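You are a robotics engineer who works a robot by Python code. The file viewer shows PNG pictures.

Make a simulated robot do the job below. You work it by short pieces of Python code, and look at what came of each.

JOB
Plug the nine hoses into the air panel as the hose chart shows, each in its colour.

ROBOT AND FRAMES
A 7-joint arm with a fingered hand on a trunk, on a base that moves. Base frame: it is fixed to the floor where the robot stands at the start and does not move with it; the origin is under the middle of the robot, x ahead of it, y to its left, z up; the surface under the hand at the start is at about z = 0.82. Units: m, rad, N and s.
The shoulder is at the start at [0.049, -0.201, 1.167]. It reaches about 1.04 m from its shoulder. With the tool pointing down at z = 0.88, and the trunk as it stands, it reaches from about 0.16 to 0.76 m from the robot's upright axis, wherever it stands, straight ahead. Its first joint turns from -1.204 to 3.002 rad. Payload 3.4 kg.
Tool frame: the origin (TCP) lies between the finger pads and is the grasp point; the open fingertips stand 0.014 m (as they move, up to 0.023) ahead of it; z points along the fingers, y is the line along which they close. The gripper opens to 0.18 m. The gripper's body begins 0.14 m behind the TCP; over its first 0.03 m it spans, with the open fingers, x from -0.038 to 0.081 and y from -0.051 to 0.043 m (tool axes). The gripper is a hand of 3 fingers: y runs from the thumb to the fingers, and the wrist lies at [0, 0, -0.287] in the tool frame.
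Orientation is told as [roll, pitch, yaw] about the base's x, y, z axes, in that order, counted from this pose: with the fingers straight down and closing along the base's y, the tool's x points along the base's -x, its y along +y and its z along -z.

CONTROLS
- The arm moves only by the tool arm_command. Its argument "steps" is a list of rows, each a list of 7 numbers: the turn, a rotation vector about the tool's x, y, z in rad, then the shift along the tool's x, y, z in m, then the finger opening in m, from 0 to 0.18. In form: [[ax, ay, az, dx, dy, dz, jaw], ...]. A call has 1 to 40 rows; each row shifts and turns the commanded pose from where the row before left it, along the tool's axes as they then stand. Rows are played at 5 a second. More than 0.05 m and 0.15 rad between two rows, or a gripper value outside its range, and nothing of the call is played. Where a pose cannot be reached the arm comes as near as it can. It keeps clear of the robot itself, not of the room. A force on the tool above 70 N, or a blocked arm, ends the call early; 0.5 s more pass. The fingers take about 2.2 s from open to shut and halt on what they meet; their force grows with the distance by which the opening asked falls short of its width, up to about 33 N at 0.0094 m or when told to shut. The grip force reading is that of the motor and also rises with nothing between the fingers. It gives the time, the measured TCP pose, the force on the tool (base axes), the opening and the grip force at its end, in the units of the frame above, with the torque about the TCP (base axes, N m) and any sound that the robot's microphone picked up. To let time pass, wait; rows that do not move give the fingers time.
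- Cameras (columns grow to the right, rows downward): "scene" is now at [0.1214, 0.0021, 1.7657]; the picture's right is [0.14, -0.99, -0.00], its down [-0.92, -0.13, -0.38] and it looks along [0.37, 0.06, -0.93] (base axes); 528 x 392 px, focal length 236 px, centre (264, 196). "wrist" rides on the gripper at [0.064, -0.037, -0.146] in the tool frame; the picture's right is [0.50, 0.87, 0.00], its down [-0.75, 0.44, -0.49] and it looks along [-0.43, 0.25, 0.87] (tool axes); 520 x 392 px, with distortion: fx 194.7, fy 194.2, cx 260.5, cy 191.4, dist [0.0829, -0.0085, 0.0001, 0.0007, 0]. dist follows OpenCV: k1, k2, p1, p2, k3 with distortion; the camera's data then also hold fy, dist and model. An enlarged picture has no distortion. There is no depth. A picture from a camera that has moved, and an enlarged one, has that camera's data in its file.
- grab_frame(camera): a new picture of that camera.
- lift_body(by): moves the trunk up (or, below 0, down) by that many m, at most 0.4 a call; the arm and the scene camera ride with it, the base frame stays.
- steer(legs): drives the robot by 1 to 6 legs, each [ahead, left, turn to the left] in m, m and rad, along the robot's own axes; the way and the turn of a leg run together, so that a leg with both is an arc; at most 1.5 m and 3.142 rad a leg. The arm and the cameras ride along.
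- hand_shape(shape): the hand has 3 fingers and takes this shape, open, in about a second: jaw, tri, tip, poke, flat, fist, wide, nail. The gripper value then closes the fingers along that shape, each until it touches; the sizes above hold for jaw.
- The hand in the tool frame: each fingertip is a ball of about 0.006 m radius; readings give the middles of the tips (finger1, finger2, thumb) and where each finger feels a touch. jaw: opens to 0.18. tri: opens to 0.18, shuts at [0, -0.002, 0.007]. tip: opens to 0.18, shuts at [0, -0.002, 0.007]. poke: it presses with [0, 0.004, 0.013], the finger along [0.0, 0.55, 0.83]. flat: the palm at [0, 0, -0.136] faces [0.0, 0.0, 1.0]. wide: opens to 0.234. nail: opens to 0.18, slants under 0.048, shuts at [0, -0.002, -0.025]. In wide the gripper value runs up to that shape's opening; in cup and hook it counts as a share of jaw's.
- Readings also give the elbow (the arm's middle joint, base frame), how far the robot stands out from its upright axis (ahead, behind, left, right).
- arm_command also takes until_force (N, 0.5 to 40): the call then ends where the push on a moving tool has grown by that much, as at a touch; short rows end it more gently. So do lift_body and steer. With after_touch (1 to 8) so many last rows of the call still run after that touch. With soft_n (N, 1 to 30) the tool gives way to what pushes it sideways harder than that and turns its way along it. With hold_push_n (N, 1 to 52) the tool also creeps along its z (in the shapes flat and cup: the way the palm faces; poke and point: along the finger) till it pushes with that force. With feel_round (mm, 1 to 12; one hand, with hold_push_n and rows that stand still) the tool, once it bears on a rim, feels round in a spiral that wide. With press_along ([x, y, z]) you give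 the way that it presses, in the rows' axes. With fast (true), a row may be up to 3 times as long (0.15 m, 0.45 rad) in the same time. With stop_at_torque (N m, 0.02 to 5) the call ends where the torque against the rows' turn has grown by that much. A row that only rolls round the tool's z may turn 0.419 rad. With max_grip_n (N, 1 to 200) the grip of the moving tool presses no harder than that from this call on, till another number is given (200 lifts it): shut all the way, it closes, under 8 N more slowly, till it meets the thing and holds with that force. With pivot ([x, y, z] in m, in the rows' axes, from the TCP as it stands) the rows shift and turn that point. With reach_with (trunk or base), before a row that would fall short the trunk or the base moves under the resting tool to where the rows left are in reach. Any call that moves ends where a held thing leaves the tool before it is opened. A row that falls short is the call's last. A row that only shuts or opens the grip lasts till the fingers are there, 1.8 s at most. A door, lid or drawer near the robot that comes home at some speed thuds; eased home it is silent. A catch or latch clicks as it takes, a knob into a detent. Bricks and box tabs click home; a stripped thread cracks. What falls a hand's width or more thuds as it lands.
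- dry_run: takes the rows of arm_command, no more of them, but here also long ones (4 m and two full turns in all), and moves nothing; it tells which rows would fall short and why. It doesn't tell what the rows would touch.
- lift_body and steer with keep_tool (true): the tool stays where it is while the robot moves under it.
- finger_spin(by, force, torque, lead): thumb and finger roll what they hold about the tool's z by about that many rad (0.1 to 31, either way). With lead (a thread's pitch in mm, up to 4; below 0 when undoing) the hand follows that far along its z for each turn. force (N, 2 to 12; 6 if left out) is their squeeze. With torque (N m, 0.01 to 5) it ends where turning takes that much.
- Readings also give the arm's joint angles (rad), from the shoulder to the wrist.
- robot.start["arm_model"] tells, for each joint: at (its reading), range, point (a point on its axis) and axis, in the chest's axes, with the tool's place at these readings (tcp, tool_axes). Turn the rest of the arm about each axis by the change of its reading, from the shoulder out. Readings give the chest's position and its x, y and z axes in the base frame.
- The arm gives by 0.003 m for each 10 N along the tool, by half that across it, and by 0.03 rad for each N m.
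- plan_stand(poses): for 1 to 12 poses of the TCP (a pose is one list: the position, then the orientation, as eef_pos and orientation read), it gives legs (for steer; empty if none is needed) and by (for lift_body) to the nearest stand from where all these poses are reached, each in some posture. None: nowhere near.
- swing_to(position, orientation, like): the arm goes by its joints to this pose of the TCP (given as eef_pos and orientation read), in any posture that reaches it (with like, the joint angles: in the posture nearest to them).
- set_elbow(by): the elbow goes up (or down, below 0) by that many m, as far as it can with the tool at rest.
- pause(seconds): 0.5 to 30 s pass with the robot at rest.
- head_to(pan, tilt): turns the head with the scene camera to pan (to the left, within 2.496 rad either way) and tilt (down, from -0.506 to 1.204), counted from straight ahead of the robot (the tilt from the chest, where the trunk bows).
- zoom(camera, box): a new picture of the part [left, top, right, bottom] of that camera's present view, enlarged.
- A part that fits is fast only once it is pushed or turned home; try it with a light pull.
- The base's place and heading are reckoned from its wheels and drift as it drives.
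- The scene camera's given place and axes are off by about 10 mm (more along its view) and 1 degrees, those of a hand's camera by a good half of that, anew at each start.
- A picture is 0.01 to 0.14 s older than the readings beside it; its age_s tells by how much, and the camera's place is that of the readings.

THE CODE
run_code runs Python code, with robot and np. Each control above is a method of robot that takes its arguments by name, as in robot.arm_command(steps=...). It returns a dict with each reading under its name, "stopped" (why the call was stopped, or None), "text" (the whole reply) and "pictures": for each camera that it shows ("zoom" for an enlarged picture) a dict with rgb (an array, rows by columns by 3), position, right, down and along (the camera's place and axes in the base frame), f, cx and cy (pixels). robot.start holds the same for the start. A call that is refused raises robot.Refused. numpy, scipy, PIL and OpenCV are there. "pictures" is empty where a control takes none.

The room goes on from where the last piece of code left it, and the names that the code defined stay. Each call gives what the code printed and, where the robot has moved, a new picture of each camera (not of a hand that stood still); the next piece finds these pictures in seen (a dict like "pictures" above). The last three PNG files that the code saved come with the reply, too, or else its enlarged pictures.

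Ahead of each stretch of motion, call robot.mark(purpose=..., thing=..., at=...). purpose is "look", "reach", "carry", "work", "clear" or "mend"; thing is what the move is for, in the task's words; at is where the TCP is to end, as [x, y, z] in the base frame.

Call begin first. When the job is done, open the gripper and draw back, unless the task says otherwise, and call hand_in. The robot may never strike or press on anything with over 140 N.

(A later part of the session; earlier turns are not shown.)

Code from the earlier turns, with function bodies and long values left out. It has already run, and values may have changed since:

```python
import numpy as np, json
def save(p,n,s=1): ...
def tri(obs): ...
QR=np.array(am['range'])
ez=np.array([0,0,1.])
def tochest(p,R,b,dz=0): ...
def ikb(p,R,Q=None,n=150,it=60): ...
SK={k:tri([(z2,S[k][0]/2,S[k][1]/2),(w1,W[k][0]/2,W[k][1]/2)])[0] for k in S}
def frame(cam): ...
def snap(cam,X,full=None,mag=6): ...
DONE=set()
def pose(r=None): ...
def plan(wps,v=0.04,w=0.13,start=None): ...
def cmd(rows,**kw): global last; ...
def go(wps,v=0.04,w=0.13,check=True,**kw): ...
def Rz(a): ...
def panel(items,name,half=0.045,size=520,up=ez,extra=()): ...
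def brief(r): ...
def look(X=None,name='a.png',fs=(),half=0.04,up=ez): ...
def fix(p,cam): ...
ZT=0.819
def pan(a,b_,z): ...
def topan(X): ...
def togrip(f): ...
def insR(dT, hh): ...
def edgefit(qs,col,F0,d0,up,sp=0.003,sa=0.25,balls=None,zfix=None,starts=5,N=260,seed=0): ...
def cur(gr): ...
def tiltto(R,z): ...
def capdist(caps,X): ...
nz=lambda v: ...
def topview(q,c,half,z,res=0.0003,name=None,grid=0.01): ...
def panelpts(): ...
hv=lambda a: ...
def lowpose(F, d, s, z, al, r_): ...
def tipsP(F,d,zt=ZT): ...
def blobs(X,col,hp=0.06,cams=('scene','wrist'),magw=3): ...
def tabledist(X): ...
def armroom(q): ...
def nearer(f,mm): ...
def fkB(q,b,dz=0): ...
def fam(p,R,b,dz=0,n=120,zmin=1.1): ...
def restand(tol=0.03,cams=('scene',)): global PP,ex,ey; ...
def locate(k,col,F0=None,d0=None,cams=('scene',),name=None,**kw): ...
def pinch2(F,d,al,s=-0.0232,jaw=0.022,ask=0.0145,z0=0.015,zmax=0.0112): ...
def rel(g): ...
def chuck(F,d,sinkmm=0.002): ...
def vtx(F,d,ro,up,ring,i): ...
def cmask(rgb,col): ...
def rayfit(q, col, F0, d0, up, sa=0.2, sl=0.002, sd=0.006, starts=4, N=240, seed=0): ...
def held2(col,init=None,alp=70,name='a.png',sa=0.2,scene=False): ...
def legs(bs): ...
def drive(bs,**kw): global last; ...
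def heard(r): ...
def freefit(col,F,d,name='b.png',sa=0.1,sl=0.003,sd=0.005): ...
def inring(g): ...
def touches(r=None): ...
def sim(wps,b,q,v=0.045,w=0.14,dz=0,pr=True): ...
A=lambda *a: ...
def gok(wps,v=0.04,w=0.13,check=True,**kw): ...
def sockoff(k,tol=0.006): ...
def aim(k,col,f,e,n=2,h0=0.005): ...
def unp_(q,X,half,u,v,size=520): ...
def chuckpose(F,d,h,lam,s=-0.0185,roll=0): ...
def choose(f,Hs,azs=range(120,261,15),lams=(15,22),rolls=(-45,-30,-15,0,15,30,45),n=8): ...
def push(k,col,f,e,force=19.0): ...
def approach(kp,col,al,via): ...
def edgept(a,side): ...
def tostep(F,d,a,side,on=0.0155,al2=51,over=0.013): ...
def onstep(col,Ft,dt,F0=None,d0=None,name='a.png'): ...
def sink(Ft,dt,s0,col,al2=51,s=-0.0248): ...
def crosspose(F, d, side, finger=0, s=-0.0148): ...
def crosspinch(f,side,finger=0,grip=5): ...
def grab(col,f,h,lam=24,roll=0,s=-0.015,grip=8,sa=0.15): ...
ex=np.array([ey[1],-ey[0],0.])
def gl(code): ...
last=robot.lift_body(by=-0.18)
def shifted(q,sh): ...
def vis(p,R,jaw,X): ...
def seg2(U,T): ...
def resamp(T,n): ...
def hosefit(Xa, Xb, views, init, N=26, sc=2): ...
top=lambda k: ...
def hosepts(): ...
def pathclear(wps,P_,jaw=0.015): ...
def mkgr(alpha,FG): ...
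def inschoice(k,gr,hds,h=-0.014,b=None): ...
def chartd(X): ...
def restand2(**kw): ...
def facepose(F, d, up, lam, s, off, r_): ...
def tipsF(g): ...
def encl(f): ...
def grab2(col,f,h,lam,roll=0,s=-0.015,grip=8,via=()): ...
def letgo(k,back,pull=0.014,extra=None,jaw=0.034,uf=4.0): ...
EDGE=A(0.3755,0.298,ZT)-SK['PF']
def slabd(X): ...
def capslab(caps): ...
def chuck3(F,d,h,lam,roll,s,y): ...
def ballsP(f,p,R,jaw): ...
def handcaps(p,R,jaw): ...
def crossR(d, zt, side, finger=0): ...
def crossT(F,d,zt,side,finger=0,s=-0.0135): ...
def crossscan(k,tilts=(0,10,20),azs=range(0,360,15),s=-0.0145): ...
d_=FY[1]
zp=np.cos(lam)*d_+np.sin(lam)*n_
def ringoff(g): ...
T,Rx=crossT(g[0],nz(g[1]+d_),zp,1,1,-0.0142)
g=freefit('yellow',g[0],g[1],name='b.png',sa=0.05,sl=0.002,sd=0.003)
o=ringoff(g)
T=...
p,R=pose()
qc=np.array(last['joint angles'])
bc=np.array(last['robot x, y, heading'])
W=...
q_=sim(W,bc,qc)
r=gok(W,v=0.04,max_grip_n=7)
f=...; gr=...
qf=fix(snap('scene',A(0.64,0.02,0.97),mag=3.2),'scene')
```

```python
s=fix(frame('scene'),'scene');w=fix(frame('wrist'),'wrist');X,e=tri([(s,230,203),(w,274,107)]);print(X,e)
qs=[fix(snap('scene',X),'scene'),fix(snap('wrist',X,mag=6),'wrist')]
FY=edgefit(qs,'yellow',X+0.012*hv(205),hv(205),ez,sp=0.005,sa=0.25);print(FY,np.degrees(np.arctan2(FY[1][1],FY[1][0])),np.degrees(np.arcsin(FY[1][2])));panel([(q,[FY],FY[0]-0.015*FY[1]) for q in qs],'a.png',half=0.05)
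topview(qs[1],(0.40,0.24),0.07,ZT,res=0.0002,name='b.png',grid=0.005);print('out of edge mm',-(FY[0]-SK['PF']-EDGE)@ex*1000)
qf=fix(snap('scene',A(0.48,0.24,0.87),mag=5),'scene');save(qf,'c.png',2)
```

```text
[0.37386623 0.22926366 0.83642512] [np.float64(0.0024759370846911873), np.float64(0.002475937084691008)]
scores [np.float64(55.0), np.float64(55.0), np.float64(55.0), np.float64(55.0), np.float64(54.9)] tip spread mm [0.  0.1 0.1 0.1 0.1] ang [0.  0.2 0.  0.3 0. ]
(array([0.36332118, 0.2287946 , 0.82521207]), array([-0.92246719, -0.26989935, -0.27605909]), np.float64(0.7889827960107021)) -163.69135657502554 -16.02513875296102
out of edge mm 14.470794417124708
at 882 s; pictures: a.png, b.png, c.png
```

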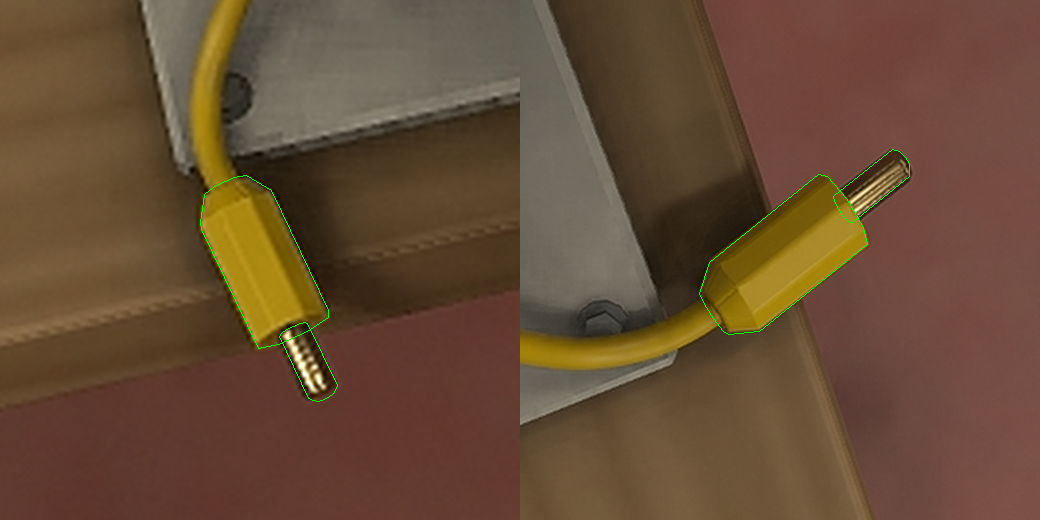

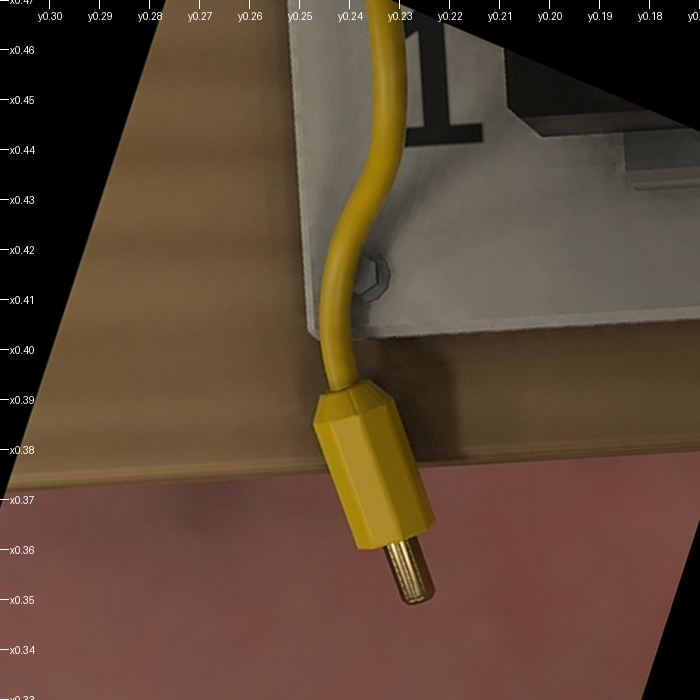

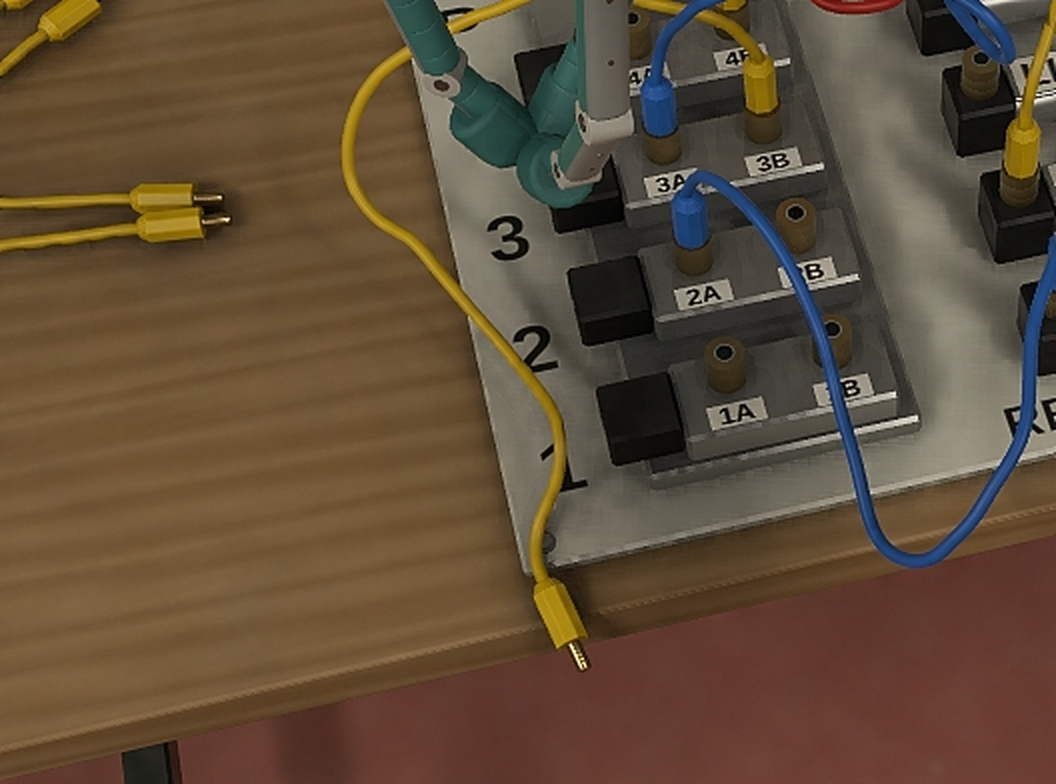

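```python
import inspect
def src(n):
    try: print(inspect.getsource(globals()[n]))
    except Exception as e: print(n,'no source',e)
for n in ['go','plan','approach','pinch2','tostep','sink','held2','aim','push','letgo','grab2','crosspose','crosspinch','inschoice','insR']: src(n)
p=frame('scene'); save(p,'a.png',2)
p=frame('wrist'); save(p,'b.png',2)
```

```text
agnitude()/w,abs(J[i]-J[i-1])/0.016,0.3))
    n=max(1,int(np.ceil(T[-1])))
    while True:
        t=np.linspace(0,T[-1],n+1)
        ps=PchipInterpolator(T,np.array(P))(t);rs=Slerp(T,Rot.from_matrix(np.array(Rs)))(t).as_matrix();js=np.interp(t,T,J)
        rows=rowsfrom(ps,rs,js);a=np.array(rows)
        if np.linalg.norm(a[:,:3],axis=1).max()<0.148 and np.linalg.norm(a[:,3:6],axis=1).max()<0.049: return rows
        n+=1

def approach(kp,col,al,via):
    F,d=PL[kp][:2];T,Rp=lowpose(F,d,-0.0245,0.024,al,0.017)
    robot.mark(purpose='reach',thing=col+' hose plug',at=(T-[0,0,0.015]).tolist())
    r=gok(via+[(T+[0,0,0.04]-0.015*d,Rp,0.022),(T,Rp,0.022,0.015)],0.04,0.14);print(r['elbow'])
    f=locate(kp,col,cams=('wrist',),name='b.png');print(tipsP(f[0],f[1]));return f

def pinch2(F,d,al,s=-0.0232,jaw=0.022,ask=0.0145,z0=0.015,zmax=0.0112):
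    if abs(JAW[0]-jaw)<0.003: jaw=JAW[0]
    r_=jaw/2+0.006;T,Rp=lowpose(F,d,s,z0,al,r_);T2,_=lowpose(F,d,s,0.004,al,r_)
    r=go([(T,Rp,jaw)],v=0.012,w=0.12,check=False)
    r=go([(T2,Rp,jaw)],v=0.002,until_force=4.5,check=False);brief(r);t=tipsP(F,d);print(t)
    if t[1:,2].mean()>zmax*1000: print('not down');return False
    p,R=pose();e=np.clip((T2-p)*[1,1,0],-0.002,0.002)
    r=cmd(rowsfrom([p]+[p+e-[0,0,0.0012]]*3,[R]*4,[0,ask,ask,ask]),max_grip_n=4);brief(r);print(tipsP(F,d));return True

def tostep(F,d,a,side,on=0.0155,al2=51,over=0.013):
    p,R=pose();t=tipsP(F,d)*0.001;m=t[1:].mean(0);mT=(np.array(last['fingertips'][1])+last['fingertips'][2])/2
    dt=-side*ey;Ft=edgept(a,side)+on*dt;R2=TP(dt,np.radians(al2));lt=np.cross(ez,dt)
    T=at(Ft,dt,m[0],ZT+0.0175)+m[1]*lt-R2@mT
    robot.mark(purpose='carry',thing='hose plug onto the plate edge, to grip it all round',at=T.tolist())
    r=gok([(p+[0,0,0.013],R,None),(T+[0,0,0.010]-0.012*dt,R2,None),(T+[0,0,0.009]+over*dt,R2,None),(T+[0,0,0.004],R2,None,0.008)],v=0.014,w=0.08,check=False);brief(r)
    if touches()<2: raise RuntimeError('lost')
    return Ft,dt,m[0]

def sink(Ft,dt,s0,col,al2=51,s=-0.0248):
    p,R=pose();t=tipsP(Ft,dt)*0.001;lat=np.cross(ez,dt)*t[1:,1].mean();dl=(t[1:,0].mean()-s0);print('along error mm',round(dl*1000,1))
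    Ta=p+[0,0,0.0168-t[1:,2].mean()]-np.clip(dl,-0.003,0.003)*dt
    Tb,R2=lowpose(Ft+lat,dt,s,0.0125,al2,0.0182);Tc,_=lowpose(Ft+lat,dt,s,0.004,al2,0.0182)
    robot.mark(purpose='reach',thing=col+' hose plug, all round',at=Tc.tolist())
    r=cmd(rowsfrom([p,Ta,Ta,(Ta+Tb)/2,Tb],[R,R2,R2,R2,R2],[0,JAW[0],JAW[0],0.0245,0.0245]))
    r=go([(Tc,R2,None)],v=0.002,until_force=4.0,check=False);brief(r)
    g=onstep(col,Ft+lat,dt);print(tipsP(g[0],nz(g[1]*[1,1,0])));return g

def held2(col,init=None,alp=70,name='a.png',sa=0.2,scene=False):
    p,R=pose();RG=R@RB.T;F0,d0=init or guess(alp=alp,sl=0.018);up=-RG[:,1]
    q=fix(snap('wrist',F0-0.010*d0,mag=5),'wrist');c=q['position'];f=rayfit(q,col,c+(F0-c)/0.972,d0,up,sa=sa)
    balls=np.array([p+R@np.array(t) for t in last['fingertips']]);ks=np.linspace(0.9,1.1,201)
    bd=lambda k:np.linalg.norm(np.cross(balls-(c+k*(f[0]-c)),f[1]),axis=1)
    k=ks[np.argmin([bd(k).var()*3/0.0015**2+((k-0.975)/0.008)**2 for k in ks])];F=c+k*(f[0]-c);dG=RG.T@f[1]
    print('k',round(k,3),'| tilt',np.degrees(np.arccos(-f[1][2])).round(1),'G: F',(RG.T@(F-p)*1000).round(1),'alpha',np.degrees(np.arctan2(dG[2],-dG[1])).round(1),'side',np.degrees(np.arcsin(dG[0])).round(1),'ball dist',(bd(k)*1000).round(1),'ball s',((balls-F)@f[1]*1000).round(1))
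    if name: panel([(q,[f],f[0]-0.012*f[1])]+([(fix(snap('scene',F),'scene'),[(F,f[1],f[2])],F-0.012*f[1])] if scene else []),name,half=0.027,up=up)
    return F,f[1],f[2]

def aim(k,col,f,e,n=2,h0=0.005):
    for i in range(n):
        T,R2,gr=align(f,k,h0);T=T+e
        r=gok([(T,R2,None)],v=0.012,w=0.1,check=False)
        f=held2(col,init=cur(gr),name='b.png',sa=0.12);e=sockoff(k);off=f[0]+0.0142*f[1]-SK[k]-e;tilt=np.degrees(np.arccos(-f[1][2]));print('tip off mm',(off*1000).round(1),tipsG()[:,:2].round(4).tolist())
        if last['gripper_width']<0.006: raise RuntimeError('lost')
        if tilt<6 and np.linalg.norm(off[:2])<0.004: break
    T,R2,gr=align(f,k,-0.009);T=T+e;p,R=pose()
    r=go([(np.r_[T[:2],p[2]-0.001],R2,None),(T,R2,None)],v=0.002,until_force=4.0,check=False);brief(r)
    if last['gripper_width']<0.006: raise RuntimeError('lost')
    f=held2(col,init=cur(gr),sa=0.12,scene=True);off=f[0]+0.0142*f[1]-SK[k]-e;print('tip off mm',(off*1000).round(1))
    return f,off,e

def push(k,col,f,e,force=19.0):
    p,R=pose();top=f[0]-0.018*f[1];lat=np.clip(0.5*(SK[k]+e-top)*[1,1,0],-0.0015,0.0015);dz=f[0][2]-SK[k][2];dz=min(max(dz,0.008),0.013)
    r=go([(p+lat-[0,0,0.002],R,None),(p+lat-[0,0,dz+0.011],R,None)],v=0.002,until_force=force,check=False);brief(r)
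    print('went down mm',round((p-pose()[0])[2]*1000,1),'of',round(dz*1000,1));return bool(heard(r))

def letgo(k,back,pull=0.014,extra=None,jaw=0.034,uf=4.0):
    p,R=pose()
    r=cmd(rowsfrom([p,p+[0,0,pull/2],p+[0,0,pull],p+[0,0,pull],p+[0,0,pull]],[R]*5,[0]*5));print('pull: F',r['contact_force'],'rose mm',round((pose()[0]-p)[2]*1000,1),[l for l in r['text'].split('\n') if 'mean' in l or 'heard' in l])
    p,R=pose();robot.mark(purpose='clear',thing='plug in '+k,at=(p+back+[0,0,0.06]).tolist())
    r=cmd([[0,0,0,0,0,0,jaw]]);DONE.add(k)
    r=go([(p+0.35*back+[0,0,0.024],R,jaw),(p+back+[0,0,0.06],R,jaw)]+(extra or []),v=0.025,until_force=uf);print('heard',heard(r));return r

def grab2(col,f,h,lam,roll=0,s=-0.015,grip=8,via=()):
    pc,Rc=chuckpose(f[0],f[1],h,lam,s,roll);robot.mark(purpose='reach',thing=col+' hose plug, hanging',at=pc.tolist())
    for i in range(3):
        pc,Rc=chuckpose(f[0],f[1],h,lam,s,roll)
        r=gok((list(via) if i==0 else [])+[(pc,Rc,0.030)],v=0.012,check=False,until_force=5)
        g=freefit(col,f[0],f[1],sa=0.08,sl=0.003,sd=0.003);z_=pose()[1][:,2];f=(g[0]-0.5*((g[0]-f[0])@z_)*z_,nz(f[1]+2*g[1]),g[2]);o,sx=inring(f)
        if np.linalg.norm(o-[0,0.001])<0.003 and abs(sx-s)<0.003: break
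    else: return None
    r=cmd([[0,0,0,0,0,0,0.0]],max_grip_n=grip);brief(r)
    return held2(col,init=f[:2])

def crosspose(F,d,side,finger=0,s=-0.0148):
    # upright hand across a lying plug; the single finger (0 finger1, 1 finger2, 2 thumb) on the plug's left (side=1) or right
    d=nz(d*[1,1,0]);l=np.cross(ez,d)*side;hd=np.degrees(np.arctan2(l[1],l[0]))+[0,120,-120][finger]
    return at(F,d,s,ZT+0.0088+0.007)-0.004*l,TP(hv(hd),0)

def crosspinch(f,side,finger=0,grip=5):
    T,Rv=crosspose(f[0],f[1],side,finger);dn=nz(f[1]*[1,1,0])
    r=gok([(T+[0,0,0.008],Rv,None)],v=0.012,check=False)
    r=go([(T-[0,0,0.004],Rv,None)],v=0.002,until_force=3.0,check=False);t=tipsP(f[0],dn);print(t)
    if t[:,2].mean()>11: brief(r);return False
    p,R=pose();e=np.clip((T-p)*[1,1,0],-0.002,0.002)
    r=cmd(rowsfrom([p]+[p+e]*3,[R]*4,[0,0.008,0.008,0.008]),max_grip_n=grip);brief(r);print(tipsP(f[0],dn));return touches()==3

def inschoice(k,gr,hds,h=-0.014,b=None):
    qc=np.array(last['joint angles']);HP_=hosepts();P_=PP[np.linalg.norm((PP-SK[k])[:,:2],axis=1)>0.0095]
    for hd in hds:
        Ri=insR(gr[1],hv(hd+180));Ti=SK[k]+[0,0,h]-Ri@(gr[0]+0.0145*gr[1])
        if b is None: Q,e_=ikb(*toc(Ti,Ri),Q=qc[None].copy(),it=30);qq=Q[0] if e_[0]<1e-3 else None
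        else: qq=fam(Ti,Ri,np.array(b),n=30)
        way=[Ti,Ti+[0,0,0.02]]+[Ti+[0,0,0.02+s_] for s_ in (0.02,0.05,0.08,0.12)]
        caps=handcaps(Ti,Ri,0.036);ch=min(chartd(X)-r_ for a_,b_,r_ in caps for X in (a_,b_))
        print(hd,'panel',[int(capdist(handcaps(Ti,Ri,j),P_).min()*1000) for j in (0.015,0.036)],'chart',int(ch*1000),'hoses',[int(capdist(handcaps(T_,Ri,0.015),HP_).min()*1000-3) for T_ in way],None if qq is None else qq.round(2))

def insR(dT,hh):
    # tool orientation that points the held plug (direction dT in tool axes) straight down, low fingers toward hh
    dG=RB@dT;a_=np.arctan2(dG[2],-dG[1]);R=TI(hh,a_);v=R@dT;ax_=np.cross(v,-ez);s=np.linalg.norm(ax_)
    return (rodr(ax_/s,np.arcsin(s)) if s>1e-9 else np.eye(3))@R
at 882 s; pictures: a.png, b.png
```

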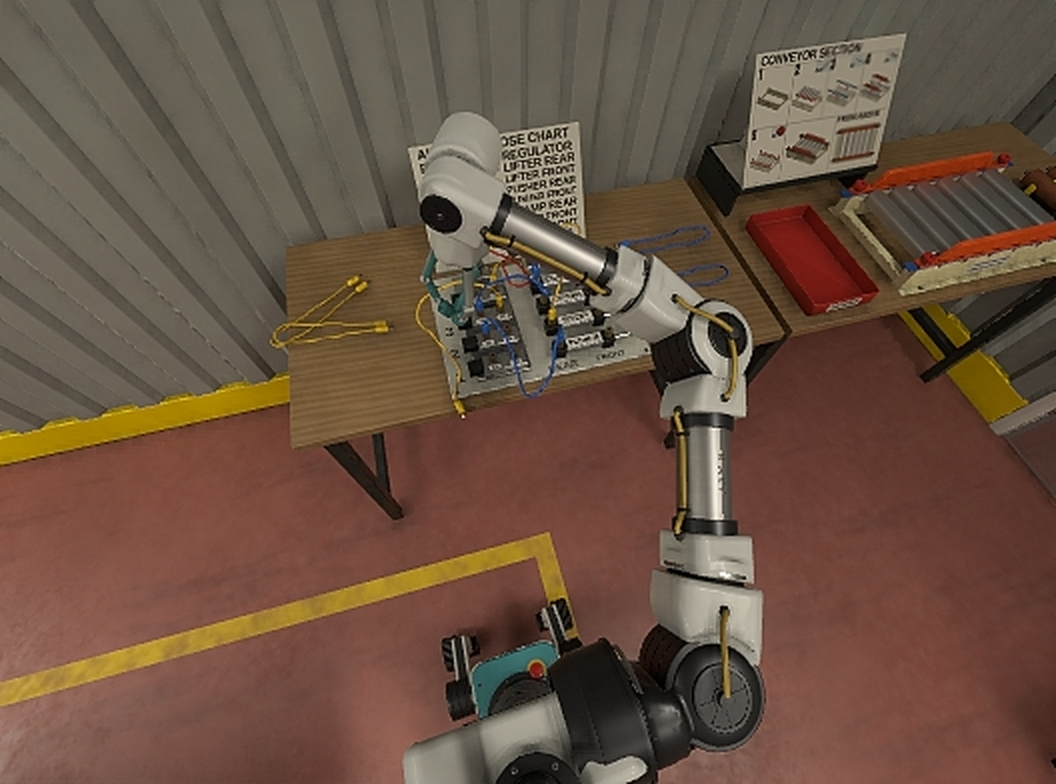

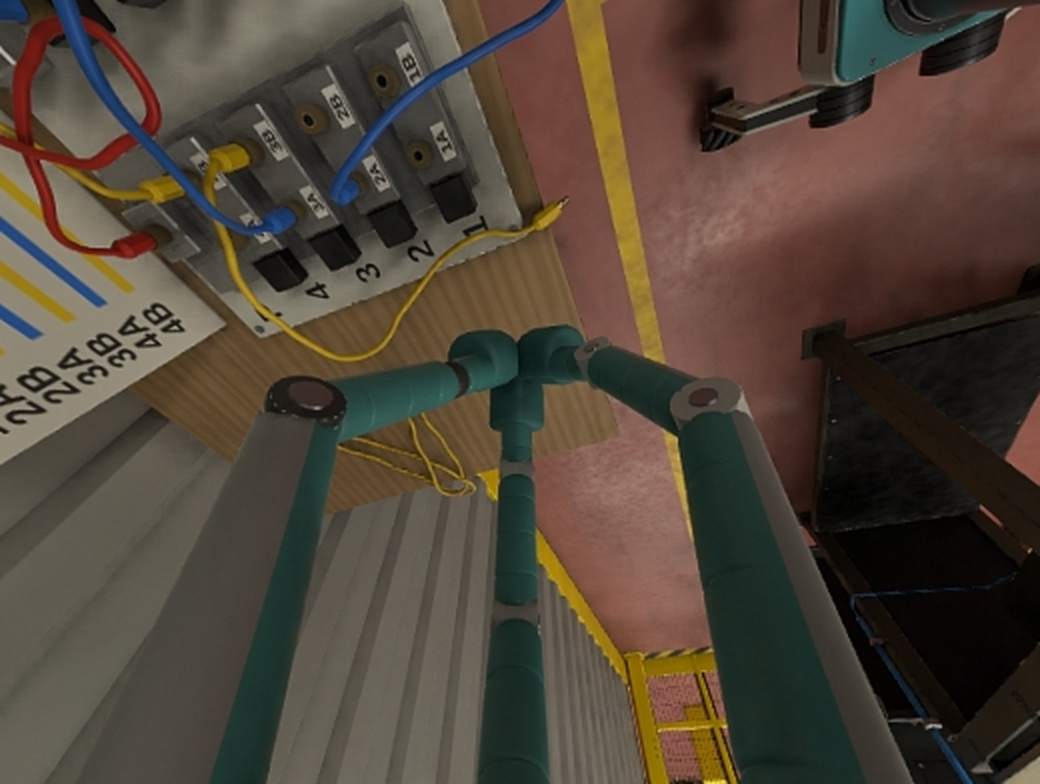

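```python
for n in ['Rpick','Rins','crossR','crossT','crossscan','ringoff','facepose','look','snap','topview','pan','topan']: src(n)
for k in SK: print(k,SK[k].round(4),k in DONE)
print(FY)
look(FY[0]-0.03*FY[1],fs=[FY],half=0.09)
print({k:last[k] for k in last if k not in('text','pictures')})
```

```text
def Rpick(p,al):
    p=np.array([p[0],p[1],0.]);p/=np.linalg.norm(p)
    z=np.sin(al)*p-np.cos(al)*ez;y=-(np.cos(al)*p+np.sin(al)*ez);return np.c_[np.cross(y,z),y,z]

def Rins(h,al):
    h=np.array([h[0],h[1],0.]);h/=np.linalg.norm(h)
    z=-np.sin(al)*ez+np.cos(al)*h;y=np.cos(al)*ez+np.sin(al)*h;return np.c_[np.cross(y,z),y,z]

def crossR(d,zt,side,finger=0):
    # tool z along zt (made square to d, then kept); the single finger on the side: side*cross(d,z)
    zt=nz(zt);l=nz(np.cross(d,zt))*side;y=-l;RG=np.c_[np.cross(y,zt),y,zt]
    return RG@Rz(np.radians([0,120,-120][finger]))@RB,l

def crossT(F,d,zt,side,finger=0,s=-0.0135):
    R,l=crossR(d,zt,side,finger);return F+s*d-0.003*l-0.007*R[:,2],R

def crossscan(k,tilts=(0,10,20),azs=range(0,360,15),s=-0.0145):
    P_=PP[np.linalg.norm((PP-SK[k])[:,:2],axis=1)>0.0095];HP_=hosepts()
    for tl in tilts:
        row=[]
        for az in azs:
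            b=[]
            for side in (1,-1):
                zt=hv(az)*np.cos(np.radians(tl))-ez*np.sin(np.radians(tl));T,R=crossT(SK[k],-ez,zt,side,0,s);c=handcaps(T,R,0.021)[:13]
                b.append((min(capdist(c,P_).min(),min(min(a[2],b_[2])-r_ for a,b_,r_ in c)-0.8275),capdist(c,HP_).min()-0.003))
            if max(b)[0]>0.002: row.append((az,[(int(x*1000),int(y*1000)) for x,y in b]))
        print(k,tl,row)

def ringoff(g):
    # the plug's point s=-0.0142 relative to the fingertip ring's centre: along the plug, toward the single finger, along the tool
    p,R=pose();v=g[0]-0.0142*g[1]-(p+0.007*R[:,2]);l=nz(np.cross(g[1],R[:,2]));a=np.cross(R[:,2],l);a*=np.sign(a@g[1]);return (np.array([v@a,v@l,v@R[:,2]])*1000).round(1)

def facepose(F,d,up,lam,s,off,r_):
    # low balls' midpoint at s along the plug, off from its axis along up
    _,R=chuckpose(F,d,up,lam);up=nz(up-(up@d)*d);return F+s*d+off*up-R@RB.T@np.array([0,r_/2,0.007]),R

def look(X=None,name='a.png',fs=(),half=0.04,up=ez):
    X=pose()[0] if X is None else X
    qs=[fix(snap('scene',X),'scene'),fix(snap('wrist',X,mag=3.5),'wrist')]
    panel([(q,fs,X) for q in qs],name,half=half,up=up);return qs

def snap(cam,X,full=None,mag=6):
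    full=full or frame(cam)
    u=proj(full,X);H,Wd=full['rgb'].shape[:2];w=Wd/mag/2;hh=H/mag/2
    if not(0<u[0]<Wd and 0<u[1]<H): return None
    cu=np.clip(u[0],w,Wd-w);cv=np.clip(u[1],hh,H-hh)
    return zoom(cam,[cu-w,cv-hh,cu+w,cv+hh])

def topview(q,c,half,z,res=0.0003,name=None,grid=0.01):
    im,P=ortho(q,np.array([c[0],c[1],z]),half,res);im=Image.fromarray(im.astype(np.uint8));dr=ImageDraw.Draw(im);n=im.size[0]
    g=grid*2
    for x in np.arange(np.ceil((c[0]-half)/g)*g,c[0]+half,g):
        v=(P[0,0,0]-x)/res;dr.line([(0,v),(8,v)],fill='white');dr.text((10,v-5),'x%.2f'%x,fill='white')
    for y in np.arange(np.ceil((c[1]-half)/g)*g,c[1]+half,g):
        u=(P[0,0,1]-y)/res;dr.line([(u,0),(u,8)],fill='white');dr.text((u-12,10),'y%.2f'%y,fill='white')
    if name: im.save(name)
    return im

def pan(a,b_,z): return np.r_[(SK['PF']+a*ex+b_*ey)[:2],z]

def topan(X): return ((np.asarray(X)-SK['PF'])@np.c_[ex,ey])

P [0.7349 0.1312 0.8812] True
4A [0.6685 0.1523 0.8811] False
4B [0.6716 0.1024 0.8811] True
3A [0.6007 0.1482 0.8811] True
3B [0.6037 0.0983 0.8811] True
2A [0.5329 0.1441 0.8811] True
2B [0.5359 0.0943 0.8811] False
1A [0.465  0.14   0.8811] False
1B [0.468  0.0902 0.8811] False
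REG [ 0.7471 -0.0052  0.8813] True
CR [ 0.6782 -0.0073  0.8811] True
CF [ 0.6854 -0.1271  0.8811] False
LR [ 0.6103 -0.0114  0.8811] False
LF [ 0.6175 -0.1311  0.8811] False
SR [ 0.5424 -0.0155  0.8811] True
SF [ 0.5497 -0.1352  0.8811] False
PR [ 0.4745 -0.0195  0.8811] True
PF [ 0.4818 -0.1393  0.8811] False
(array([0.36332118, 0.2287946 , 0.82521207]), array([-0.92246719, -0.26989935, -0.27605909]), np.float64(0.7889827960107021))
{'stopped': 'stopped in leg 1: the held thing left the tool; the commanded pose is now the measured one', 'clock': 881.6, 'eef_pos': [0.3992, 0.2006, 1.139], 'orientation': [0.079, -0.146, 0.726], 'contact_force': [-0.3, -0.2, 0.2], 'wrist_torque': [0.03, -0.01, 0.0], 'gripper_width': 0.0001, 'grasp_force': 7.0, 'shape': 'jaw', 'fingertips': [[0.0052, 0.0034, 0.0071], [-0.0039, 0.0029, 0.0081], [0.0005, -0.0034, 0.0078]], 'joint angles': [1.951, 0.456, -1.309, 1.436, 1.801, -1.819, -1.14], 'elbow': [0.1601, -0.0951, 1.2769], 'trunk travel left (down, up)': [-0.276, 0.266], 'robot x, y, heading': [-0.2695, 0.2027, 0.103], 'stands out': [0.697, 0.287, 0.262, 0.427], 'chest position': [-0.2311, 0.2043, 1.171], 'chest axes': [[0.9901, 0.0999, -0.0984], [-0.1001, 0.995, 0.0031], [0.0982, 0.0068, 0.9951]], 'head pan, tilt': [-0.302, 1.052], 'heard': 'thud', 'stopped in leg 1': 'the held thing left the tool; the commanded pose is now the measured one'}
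at 882 s; pictures: a.png
```

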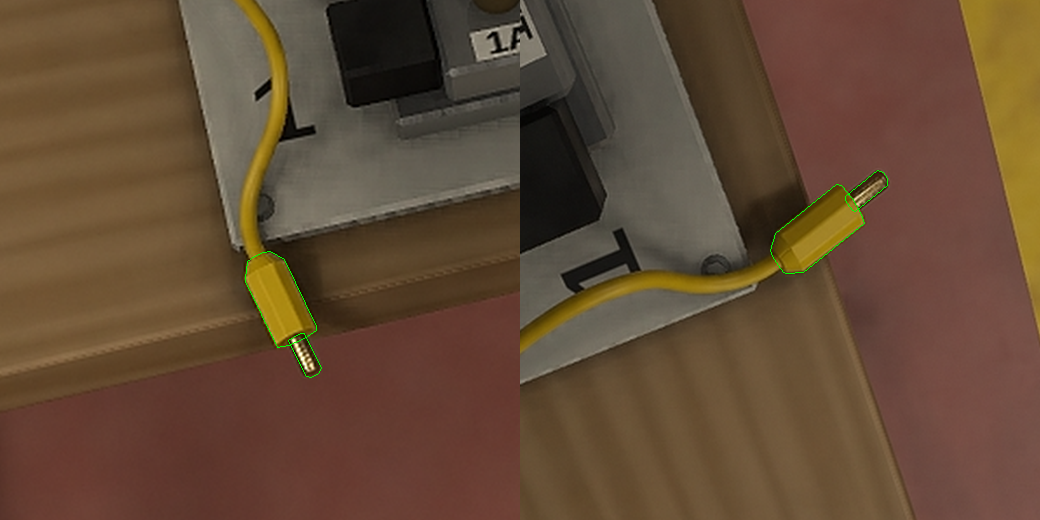

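```python
PP=panelpts()
print(QR.round(2))
# plate points near the front-left corner
g=np.stack(np.meshgrid(np.arange(-0.058,0.02,0.002),np.arange(0.30,0.3876,0.002)),-1).reshape(-1,2)
PLT=np.array([pan(a,b_,0.8275) for a,b_ in g]);print(topan(FY[0]),pan(-0.058,0.3875,0),tabledist(FY[0]))
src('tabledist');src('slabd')
F,d=FY[:2]
for hd in (196,204,212):
    for al in (25,30,35,40):
        T,Rp=lowpose(F,hv(hd),-0.022,0.0098,al,0.017)
        caps=handcaps(T,Rp,0.022)
        print(hd,al,'lam',np.degrees(np.arccos(Rp[:,2]@d)).round(0),'panel',int(capdist(caps,PP).min()*1000),'plate',int(capdist(caps,PLT).min()*1000),'hoses',int(capdist(caps,hosepts()).min()*1000-3))
gr=mkgr(68,[0,-4,21])
inschoice('CF',gr,range(180,331,15),b=(0.0,0.0,0.1))
```

```text
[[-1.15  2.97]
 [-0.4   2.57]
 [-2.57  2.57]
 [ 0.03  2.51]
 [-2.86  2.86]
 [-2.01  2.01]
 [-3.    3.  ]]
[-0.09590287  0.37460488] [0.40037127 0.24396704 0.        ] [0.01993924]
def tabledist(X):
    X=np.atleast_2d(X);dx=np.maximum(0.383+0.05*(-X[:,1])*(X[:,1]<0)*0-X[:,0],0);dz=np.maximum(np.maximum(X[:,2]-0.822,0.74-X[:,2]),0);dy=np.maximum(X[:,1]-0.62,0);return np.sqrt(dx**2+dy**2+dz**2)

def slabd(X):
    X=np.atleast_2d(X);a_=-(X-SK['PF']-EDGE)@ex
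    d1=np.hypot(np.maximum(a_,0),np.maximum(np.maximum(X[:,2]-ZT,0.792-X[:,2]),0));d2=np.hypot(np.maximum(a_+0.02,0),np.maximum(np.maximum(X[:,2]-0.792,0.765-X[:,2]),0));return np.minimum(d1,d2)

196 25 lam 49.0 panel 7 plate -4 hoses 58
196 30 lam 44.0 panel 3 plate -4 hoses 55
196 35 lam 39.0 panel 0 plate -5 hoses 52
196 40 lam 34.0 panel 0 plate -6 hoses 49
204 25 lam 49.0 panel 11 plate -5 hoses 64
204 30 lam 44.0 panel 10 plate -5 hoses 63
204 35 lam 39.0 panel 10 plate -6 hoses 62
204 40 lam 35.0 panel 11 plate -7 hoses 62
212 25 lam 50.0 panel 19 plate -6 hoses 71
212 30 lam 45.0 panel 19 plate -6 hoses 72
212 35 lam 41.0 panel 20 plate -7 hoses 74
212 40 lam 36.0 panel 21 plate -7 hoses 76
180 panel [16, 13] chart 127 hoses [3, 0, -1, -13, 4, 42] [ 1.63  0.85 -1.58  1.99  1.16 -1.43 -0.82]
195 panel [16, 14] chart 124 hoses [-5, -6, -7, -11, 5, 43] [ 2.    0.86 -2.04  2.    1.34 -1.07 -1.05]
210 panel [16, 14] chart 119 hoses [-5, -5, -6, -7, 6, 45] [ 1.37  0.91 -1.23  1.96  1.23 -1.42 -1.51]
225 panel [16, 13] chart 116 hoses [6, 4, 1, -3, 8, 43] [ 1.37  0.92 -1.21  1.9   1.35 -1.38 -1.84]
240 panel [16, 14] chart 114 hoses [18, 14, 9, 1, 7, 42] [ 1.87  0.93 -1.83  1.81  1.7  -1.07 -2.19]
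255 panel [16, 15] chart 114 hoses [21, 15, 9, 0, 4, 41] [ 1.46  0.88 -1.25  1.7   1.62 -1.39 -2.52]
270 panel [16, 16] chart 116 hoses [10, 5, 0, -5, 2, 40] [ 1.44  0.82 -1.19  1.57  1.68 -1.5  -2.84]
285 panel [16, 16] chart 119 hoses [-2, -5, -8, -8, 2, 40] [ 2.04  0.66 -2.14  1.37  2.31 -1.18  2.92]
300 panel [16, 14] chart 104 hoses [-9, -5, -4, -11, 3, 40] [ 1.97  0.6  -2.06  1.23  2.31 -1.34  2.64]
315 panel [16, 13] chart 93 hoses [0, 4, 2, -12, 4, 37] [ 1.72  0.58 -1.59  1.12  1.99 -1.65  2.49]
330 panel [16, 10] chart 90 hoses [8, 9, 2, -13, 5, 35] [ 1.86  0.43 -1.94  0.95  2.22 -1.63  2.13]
at 882 s; pictures: none, as the robot has not moved
```

```python
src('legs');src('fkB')
F,d=FY[:2]
T,Rp=lowpose(F,hv(198),-0.020,0.0098,30,0.017)
gr=mkgr(66,[0,-5,20]);Ri=insR(gr[1],hv(245+180));Ti=SK['CF']+[0,0,-0.014]-Ri@(gr[0]+0.0145*gr[1])
p,R=pose();qc=np.array(last['joint angles'])
Rm=insR(gr[1],hv(205+180));Rm2=insR(gr[1],hv(230+180))
for b in [(-0.05,0.1,0.1),(-0.02,0.05,0.1),(-0.02,0.0,0.15),(-0.05,0.05,0.0),(0.0,0.1,0.0),(-0.02,-0.05,0.25),(-0.05,0.12,-0.1)]:
    b=np.array(b);q=qc.copy();b0=np.array(last['robot x, y, heading'])
    for t in np.linspace(0,1,12)[1:]:
        Q,e=ikb(*tochest(p,R,b0+t*(b-b0)),Q=q[None].copy(),it=15);q=Q[0]
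    print(b,q.round(2),e.round(3))
    q=sim([(T+[0,0,0.05],Rp,0.022),(T,Rp,0.022)],b,q)
    q=sim([(T+[0,0,0.06],Rp,0),(A(0.45,0.25,1.05),Rm,0),(A(0.62,0.14,1.12),Rm2,0),(Ti+[0,0,0.2],Ri,0),(Ti,Ri,0)],b,q)
```

```text
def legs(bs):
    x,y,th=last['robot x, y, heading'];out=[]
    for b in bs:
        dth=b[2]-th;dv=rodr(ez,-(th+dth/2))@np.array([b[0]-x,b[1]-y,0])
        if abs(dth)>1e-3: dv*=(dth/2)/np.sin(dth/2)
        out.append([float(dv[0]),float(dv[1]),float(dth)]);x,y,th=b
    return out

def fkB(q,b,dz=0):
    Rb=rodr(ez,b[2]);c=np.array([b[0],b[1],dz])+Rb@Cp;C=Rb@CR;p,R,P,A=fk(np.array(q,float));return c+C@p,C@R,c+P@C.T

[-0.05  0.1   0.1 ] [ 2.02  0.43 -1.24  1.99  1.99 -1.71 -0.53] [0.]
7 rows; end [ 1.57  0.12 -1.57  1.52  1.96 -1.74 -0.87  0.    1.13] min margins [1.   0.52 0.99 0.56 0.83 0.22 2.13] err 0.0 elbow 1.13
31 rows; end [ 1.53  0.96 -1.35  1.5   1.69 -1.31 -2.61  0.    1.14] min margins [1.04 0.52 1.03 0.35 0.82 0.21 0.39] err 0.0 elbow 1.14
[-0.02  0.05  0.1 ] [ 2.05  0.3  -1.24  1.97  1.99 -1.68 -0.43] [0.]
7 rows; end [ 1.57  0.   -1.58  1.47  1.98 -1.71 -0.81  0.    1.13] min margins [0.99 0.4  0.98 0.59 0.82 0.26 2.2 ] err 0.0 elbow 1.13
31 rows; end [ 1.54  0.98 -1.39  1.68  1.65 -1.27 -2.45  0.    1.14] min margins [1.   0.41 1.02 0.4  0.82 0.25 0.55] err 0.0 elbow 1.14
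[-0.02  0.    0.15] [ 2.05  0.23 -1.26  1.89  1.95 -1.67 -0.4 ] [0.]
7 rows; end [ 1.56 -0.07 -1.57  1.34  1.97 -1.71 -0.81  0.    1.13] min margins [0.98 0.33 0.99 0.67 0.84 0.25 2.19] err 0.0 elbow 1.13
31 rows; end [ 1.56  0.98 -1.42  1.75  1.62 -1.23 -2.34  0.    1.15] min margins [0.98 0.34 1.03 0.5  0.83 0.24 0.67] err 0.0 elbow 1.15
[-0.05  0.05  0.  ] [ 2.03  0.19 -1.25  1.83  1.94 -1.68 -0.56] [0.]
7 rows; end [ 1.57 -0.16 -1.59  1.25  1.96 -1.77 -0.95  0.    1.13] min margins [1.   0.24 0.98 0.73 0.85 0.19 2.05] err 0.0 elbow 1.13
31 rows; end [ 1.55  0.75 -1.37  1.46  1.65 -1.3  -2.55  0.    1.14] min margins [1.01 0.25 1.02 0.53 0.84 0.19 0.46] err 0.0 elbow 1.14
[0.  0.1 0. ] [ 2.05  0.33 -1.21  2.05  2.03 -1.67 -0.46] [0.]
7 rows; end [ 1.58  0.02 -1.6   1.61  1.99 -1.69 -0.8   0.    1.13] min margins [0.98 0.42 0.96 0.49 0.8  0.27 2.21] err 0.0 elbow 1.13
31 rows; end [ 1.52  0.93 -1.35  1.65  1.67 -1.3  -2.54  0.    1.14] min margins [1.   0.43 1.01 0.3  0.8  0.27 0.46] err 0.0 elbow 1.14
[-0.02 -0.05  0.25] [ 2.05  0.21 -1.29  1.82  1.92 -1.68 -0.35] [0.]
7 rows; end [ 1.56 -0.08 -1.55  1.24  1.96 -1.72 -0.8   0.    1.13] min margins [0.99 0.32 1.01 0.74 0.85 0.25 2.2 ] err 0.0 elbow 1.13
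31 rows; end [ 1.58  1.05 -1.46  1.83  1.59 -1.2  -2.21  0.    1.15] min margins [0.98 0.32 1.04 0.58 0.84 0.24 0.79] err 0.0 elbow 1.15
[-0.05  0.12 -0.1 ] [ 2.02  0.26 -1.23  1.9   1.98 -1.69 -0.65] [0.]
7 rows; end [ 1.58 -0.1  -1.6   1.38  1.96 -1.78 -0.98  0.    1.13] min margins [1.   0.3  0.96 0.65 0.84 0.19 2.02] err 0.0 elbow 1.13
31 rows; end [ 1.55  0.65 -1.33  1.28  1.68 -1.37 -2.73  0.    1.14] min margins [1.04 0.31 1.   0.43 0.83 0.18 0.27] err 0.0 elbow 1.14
at 882 s; pictures: none, as the robot has not moved
```

```python
def forearm(q,b,dz=0):
    P=fkB(q,b,dz)[2];return P[3].round(3),P[5].round(3),int(capdist([(P[3],P[5],0.05),(P[1],P[3],0.06)],hosepts()).min()*1000)
for b in [(-0.05,0.1,0.1),(-0.02,0.05,0.1),(-0.07,0.12,0.1),(-0.1,0.1,0.15)]:
    b=np.array(b);q=qc.copy()
    for t in np.linspace(0,1,12)[1:]:
        Q,e=ikb(*tochest(p,R,b0+t*(b-b0)),Q=q[None].copy(),it=15);q=Q[0]
    q=sim([(T+[0,0,0.05],Rp,0.022),(T,Rp,0.022)],b,q);print(b,forearm(q,b))
    q=sim([(T+[0,0,0.06],Rp,0),(A(0.45,0.25,1.05),Rm,0),(A(0.62,0.14,1.12),Rm2,0),(Ti+[0,0,0.2],Ri,0),(Ti,Ri,0)],b,q);print(forearm(q,b))
```

```text
7 rows; end [ 1.57  0.12 -1.57  1.52  1.96 -1.74 -0.87  0.    1.13] min margins [1.   0.52 0.99 0.56 0.83 0.22 2.13] err 0.0 elbow 1.13
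[-0.05  0.1   0.1 ] (array([ 0.401, -0.069,  1.129]), array([0.515, 0.278, 1.088]), 46)
31 rows; end [ 1.53  0.96 -1.35  1.5   1.69 -1.31 -2.61  0.    1.14] min margins [1.04 0.52 1.03 0.35 0.82 0.21 0.39] err 0.0 elbow 1.14
(array([ 0.291, -0.367,  1.142]), array([ 0.635, -0.236,  1.164]), 178)
7 rows; end [ 1.57  0.   -1.58  1.47  1.98 -1.71 -0.81  0.    1.13] min margins [0.99 0.4  0.98 0.59 0.82 0.26 2.2 ] err 0.0 elbow 1.13
[-0.02  0.05  0.1 ] (array([ 0.426, -0.076,  1.13 ]), array([0.515, 0.278, 1.088]), 37)
31 rows; end [ 1.54  0.98 -1.39  1.68  1.65 -1.27 -2.45  0.    1.14] min margins [1.   0.41 1.02 0.4  0.82 0.25 0.55] err 0.0 elbow 1.14
(array([ 0.316, -0.421,  1.144]), array([ 0.635, -0.236,  1.164]), 178)
7 rows; end [ 1.57  0.15 -1.57  1.5   1.95 -1.77 -0.92  0.    1.13] min margins [1.02 0.55 1.   0.58 0.84 0.2  2.08] err 0.0 elbow 1.13
[-0.07  0.12  0.1 ] (array([ 0.381, -0.062,  1.129]), array([0.515, 0.278, 1.088]), 55)
31 rows; end [ 1.54  0.92 -1.33  1.38  1.7  -1.34 -2.7   0.    1.14] min margins [1.06 0.56 1.03 0.36 0.84 0.19 0.3 ] err 0.0 elbow 1.14
(array([ 0.281, -0.336,  1.142]), array([ 0.635, -0.236,  1.164]), 178)
7 rows; end [ 1.56  0.13 -1.56  1.36  1.94 -1.8  -0.98  0.    1.13] min margins [1.03 0.53 1.01 0.67 0.86 0.17 2.03] err 0.0 elbow 1.13
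[-0.1   0.1   0.15] (array([ 0.359, -0.053,  1.128]), array([0.515, 0.278, 1.088]), 66)
31 rows; end [ 1.55  0.9  -1.34  1.29  1.7  -1.34 -2.72  0.    1.14] min margins [1.07 0.54 1.04 0.45 0.86 0.16 0.28] err 0.0 elbow 1.14
(array([ 0.279, -0.331,  1.144]), array([ 0.635, -0.236,  1.164]), 178)
at 882 s; pictures: none, as the robot has not moved
```

```python
robot.mark(purpose='mend',thing='yellow hose plug for CLAMP FRONT, lying at the table edge',at=T.tolist())
drive([[-0.05,0.1,0.1]],keep_tool=True)
sh=restand2(cams=('scene','wrist'));print(sh)
FY=(FY[0]+sh,FY[1],FY[2])
brief(last)
look(FY[0]-0.02*FY[1],fs=[FY],half=0.05)
```

```text
base [-0.0467, 0.102, 0.096] None tcp [0.3979, 0.2023, 1.1394] g 7.1 0.0001
scene 2B [ 1.8 -1. ] 0.8 | scene 1A [ 1.7 -1.1] 0.78 | scene 1B [ 1.8 -1.2] 0.78 | wrist 2B [ 2.3 -0.2] 0.8 | wrist 1A [ 1.9 -0.3] 0.78 | wrist 1B [ 2.1 -0.4] 0.78 | 
rms mm 0.054 max 0.36 cal [[ 1.9 -4.2  5.6  6.4  3.7  3.4]
 [ 0.5  1.2  1.9 -3.9  9.7 -6.6]] sd wrist [0.3 0.3 0.6 0.5 0.5 0.7] stands [[  4.2  -7.  -14.1]
 [  3.8  -4.4  -9.5]
 [  3.2  -4.   -9.8]
 [  3.4  -4.1  -9.7]
 [  4.3  -5.2 -11.5]
 [ -0.6  -7.3 -13. ]
 [ -4.1  -4.   -9.1]
 [ -2.3  -4.9  -6.5]
 [  0.2  -6.4  -8.3]
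 [ -1.9  -4.6 -12.5]
 [ -4.3  -2.   -8.1]
 [ -1.9   3.8   0.7]
 [ -1.9   0.2  -3.7]
 [ -1.8  -0.5  -3.7]
 [ -0.9   0.3  -2.5]
 [ -1.4   1.4  -2.1]
 [ -0.1   1.1   1.3]
 [ -0.5   0.5   0.4]
 [ -2.2   0.3  -1.5]] sd sock [0.38 0.41 0.52]
panel shift mm [ 2.2 -0.3] deg 0.1 6
[ 0.00217046 -0.00033624  0.00004947]
  p [0.3979, 0.2023, 1.1394] F [-0.3, 0.0, 0.5] T [-0.04, -0.02, -0.04] w 0.0001 g 7.1
  tipsG [[0.3, -6.2, 7.1], [4.5, 1.9, 8.1], [-3.2, 1.3, 7.8]]
at 887 s; pictures: scene, wrist, a.png
```

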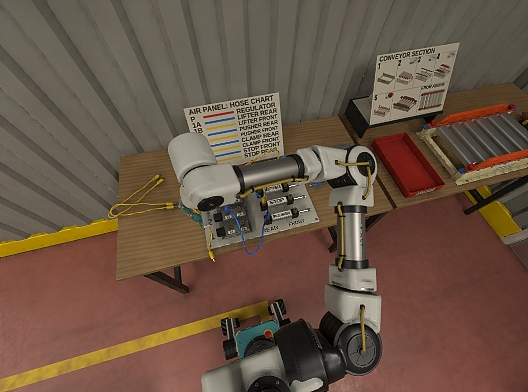

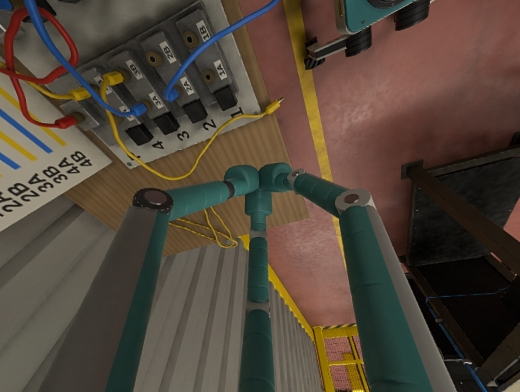

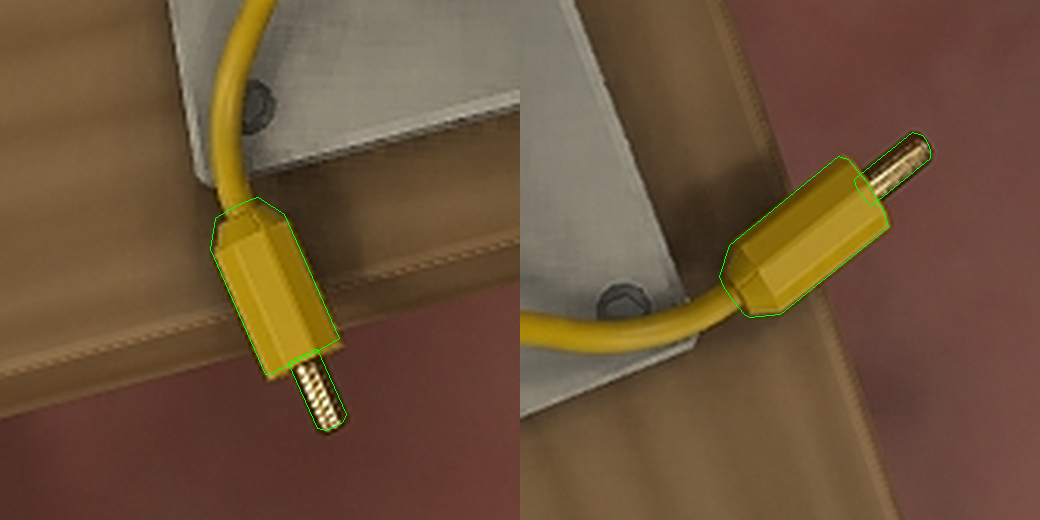

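```python
qs=[fix(snap('scene',FY[0]),'scene'),fix(snap('wrist',FY[0],mag=6),'wrist')]
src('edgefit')
f=edgefit(qs,'yellow',FY[0],FY[1],ez,sp=0.002,sa=0.1);print(f)
FY=f[:3];F,d=FY[:2];dn=nz(d*[1,1,0]);print(np.degrees(np.arctan2(d[1],d[0])),np.degrees(np.arcsin(d[2])))
T,Rp=lowpose(F,dn,-0.0195,0.030,31,0.018)
robot.mark(purpose='reach',thing='yellow hose plug for CLAMP FRONT',at=(T-[0,0,0.02]).tolist())
print(pathclear([(T+[0,0,0.07],Rp,0.024),(T,Rp,0.024)],hosepts(),0.024))
r=gok([(T+[0,0,0.07],Rp,0.024),(T,Rp,0.024,0.018)],0.04,0.14);print(r['elbow'])
qs2=[fix(snap('scene',F),'scene'),fix(snap('wrist',F-0.012*d,mag=4),'wrist')]
f=edgefit([qs[0],qs[1],qs2[1]],'yellow',F,d,ez,sp=0.002,sa=0.08);print(f)
panel([(q,[f[:3]],f[0]-0.02*f[1]) for q in qs2],'a.png',half=0.04)
print(tipsP(f[0],nz(f[1]*[1,1,0])))
```

```text
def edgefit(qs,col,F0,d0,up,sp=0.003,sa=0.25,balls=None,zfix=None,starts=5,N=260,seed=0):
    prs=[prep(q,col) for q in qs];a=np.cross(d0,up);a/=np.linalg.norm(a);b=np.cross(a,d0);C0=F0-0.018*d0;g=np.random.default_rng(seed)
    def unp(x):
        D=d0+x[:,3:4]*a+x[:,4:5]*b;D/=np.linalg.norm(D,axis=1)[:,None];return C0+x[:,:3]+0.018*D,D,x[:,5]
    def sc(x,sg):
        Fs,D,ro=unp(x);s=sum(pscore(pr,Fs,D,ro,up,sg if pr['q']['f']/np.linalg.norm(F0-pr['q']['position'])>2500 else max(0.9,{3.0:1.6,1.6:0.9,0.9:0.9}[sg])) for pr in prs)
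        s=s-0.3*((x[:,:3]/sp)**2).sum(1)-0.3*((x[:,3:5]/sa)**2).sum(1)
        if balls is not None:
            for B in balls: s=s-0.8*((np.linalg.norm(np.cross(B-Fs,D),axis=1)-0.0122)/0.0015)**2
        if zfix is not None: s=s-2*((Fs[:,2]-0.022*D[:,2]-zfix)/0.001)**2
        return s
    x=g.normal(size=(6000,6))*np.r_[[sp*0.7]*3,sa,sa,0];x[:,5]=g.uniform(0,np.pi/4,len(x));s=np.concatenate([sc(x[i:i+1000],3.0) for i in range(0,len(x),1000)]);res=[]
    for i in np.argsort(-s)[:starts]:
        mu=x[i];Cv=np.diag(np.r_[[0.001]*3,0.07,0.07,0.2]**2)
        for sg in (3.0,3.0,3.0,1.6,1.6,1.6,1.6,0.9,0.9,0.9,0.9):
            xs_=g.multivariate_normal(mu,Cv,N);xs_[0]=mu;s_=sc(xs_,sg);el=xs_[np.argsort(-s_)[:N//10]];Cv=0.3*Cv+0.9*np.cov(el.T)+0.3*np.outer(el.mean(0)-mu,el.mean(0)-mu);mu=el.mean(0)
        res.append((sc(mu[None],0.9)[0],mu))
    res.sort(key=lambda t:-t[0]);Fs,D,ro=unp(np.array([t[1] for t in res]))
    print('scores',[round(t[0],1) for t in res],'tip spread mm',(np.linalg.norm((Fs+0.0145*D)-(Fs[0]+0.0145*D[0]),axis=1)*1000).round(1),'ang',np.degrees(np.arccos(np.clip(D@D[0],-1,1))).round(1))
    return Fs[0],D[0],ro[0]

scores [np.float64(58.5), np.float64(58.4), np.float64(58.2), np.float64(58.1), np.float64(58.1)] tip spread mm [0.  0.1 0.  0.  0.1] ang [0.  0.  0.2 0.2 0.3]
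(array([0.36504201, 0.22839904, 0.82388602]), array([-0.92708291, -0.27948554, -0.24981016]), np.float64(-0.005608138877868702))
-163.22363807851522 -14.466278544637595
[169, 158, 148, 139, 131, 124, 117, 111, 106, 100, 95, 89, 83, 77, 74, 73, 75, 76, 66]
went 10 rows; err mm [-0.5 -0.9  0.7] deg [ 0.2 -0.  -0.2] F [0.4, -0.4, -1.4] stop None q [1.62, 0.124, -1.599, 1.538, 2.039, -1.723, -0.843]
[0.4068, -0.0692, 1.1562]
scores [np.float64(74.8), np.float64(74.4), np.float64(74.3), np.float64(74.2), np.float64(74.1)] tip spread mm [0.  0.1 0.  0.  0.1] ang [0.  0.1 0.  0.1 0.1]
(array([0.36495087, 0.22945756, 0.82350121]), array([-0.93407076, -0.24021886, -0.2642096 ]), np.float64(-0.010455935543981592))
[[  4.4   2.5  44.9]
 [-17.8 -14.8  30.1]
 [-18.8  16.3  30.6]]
at 890 s; pictures: scene, wrist, a.png
```

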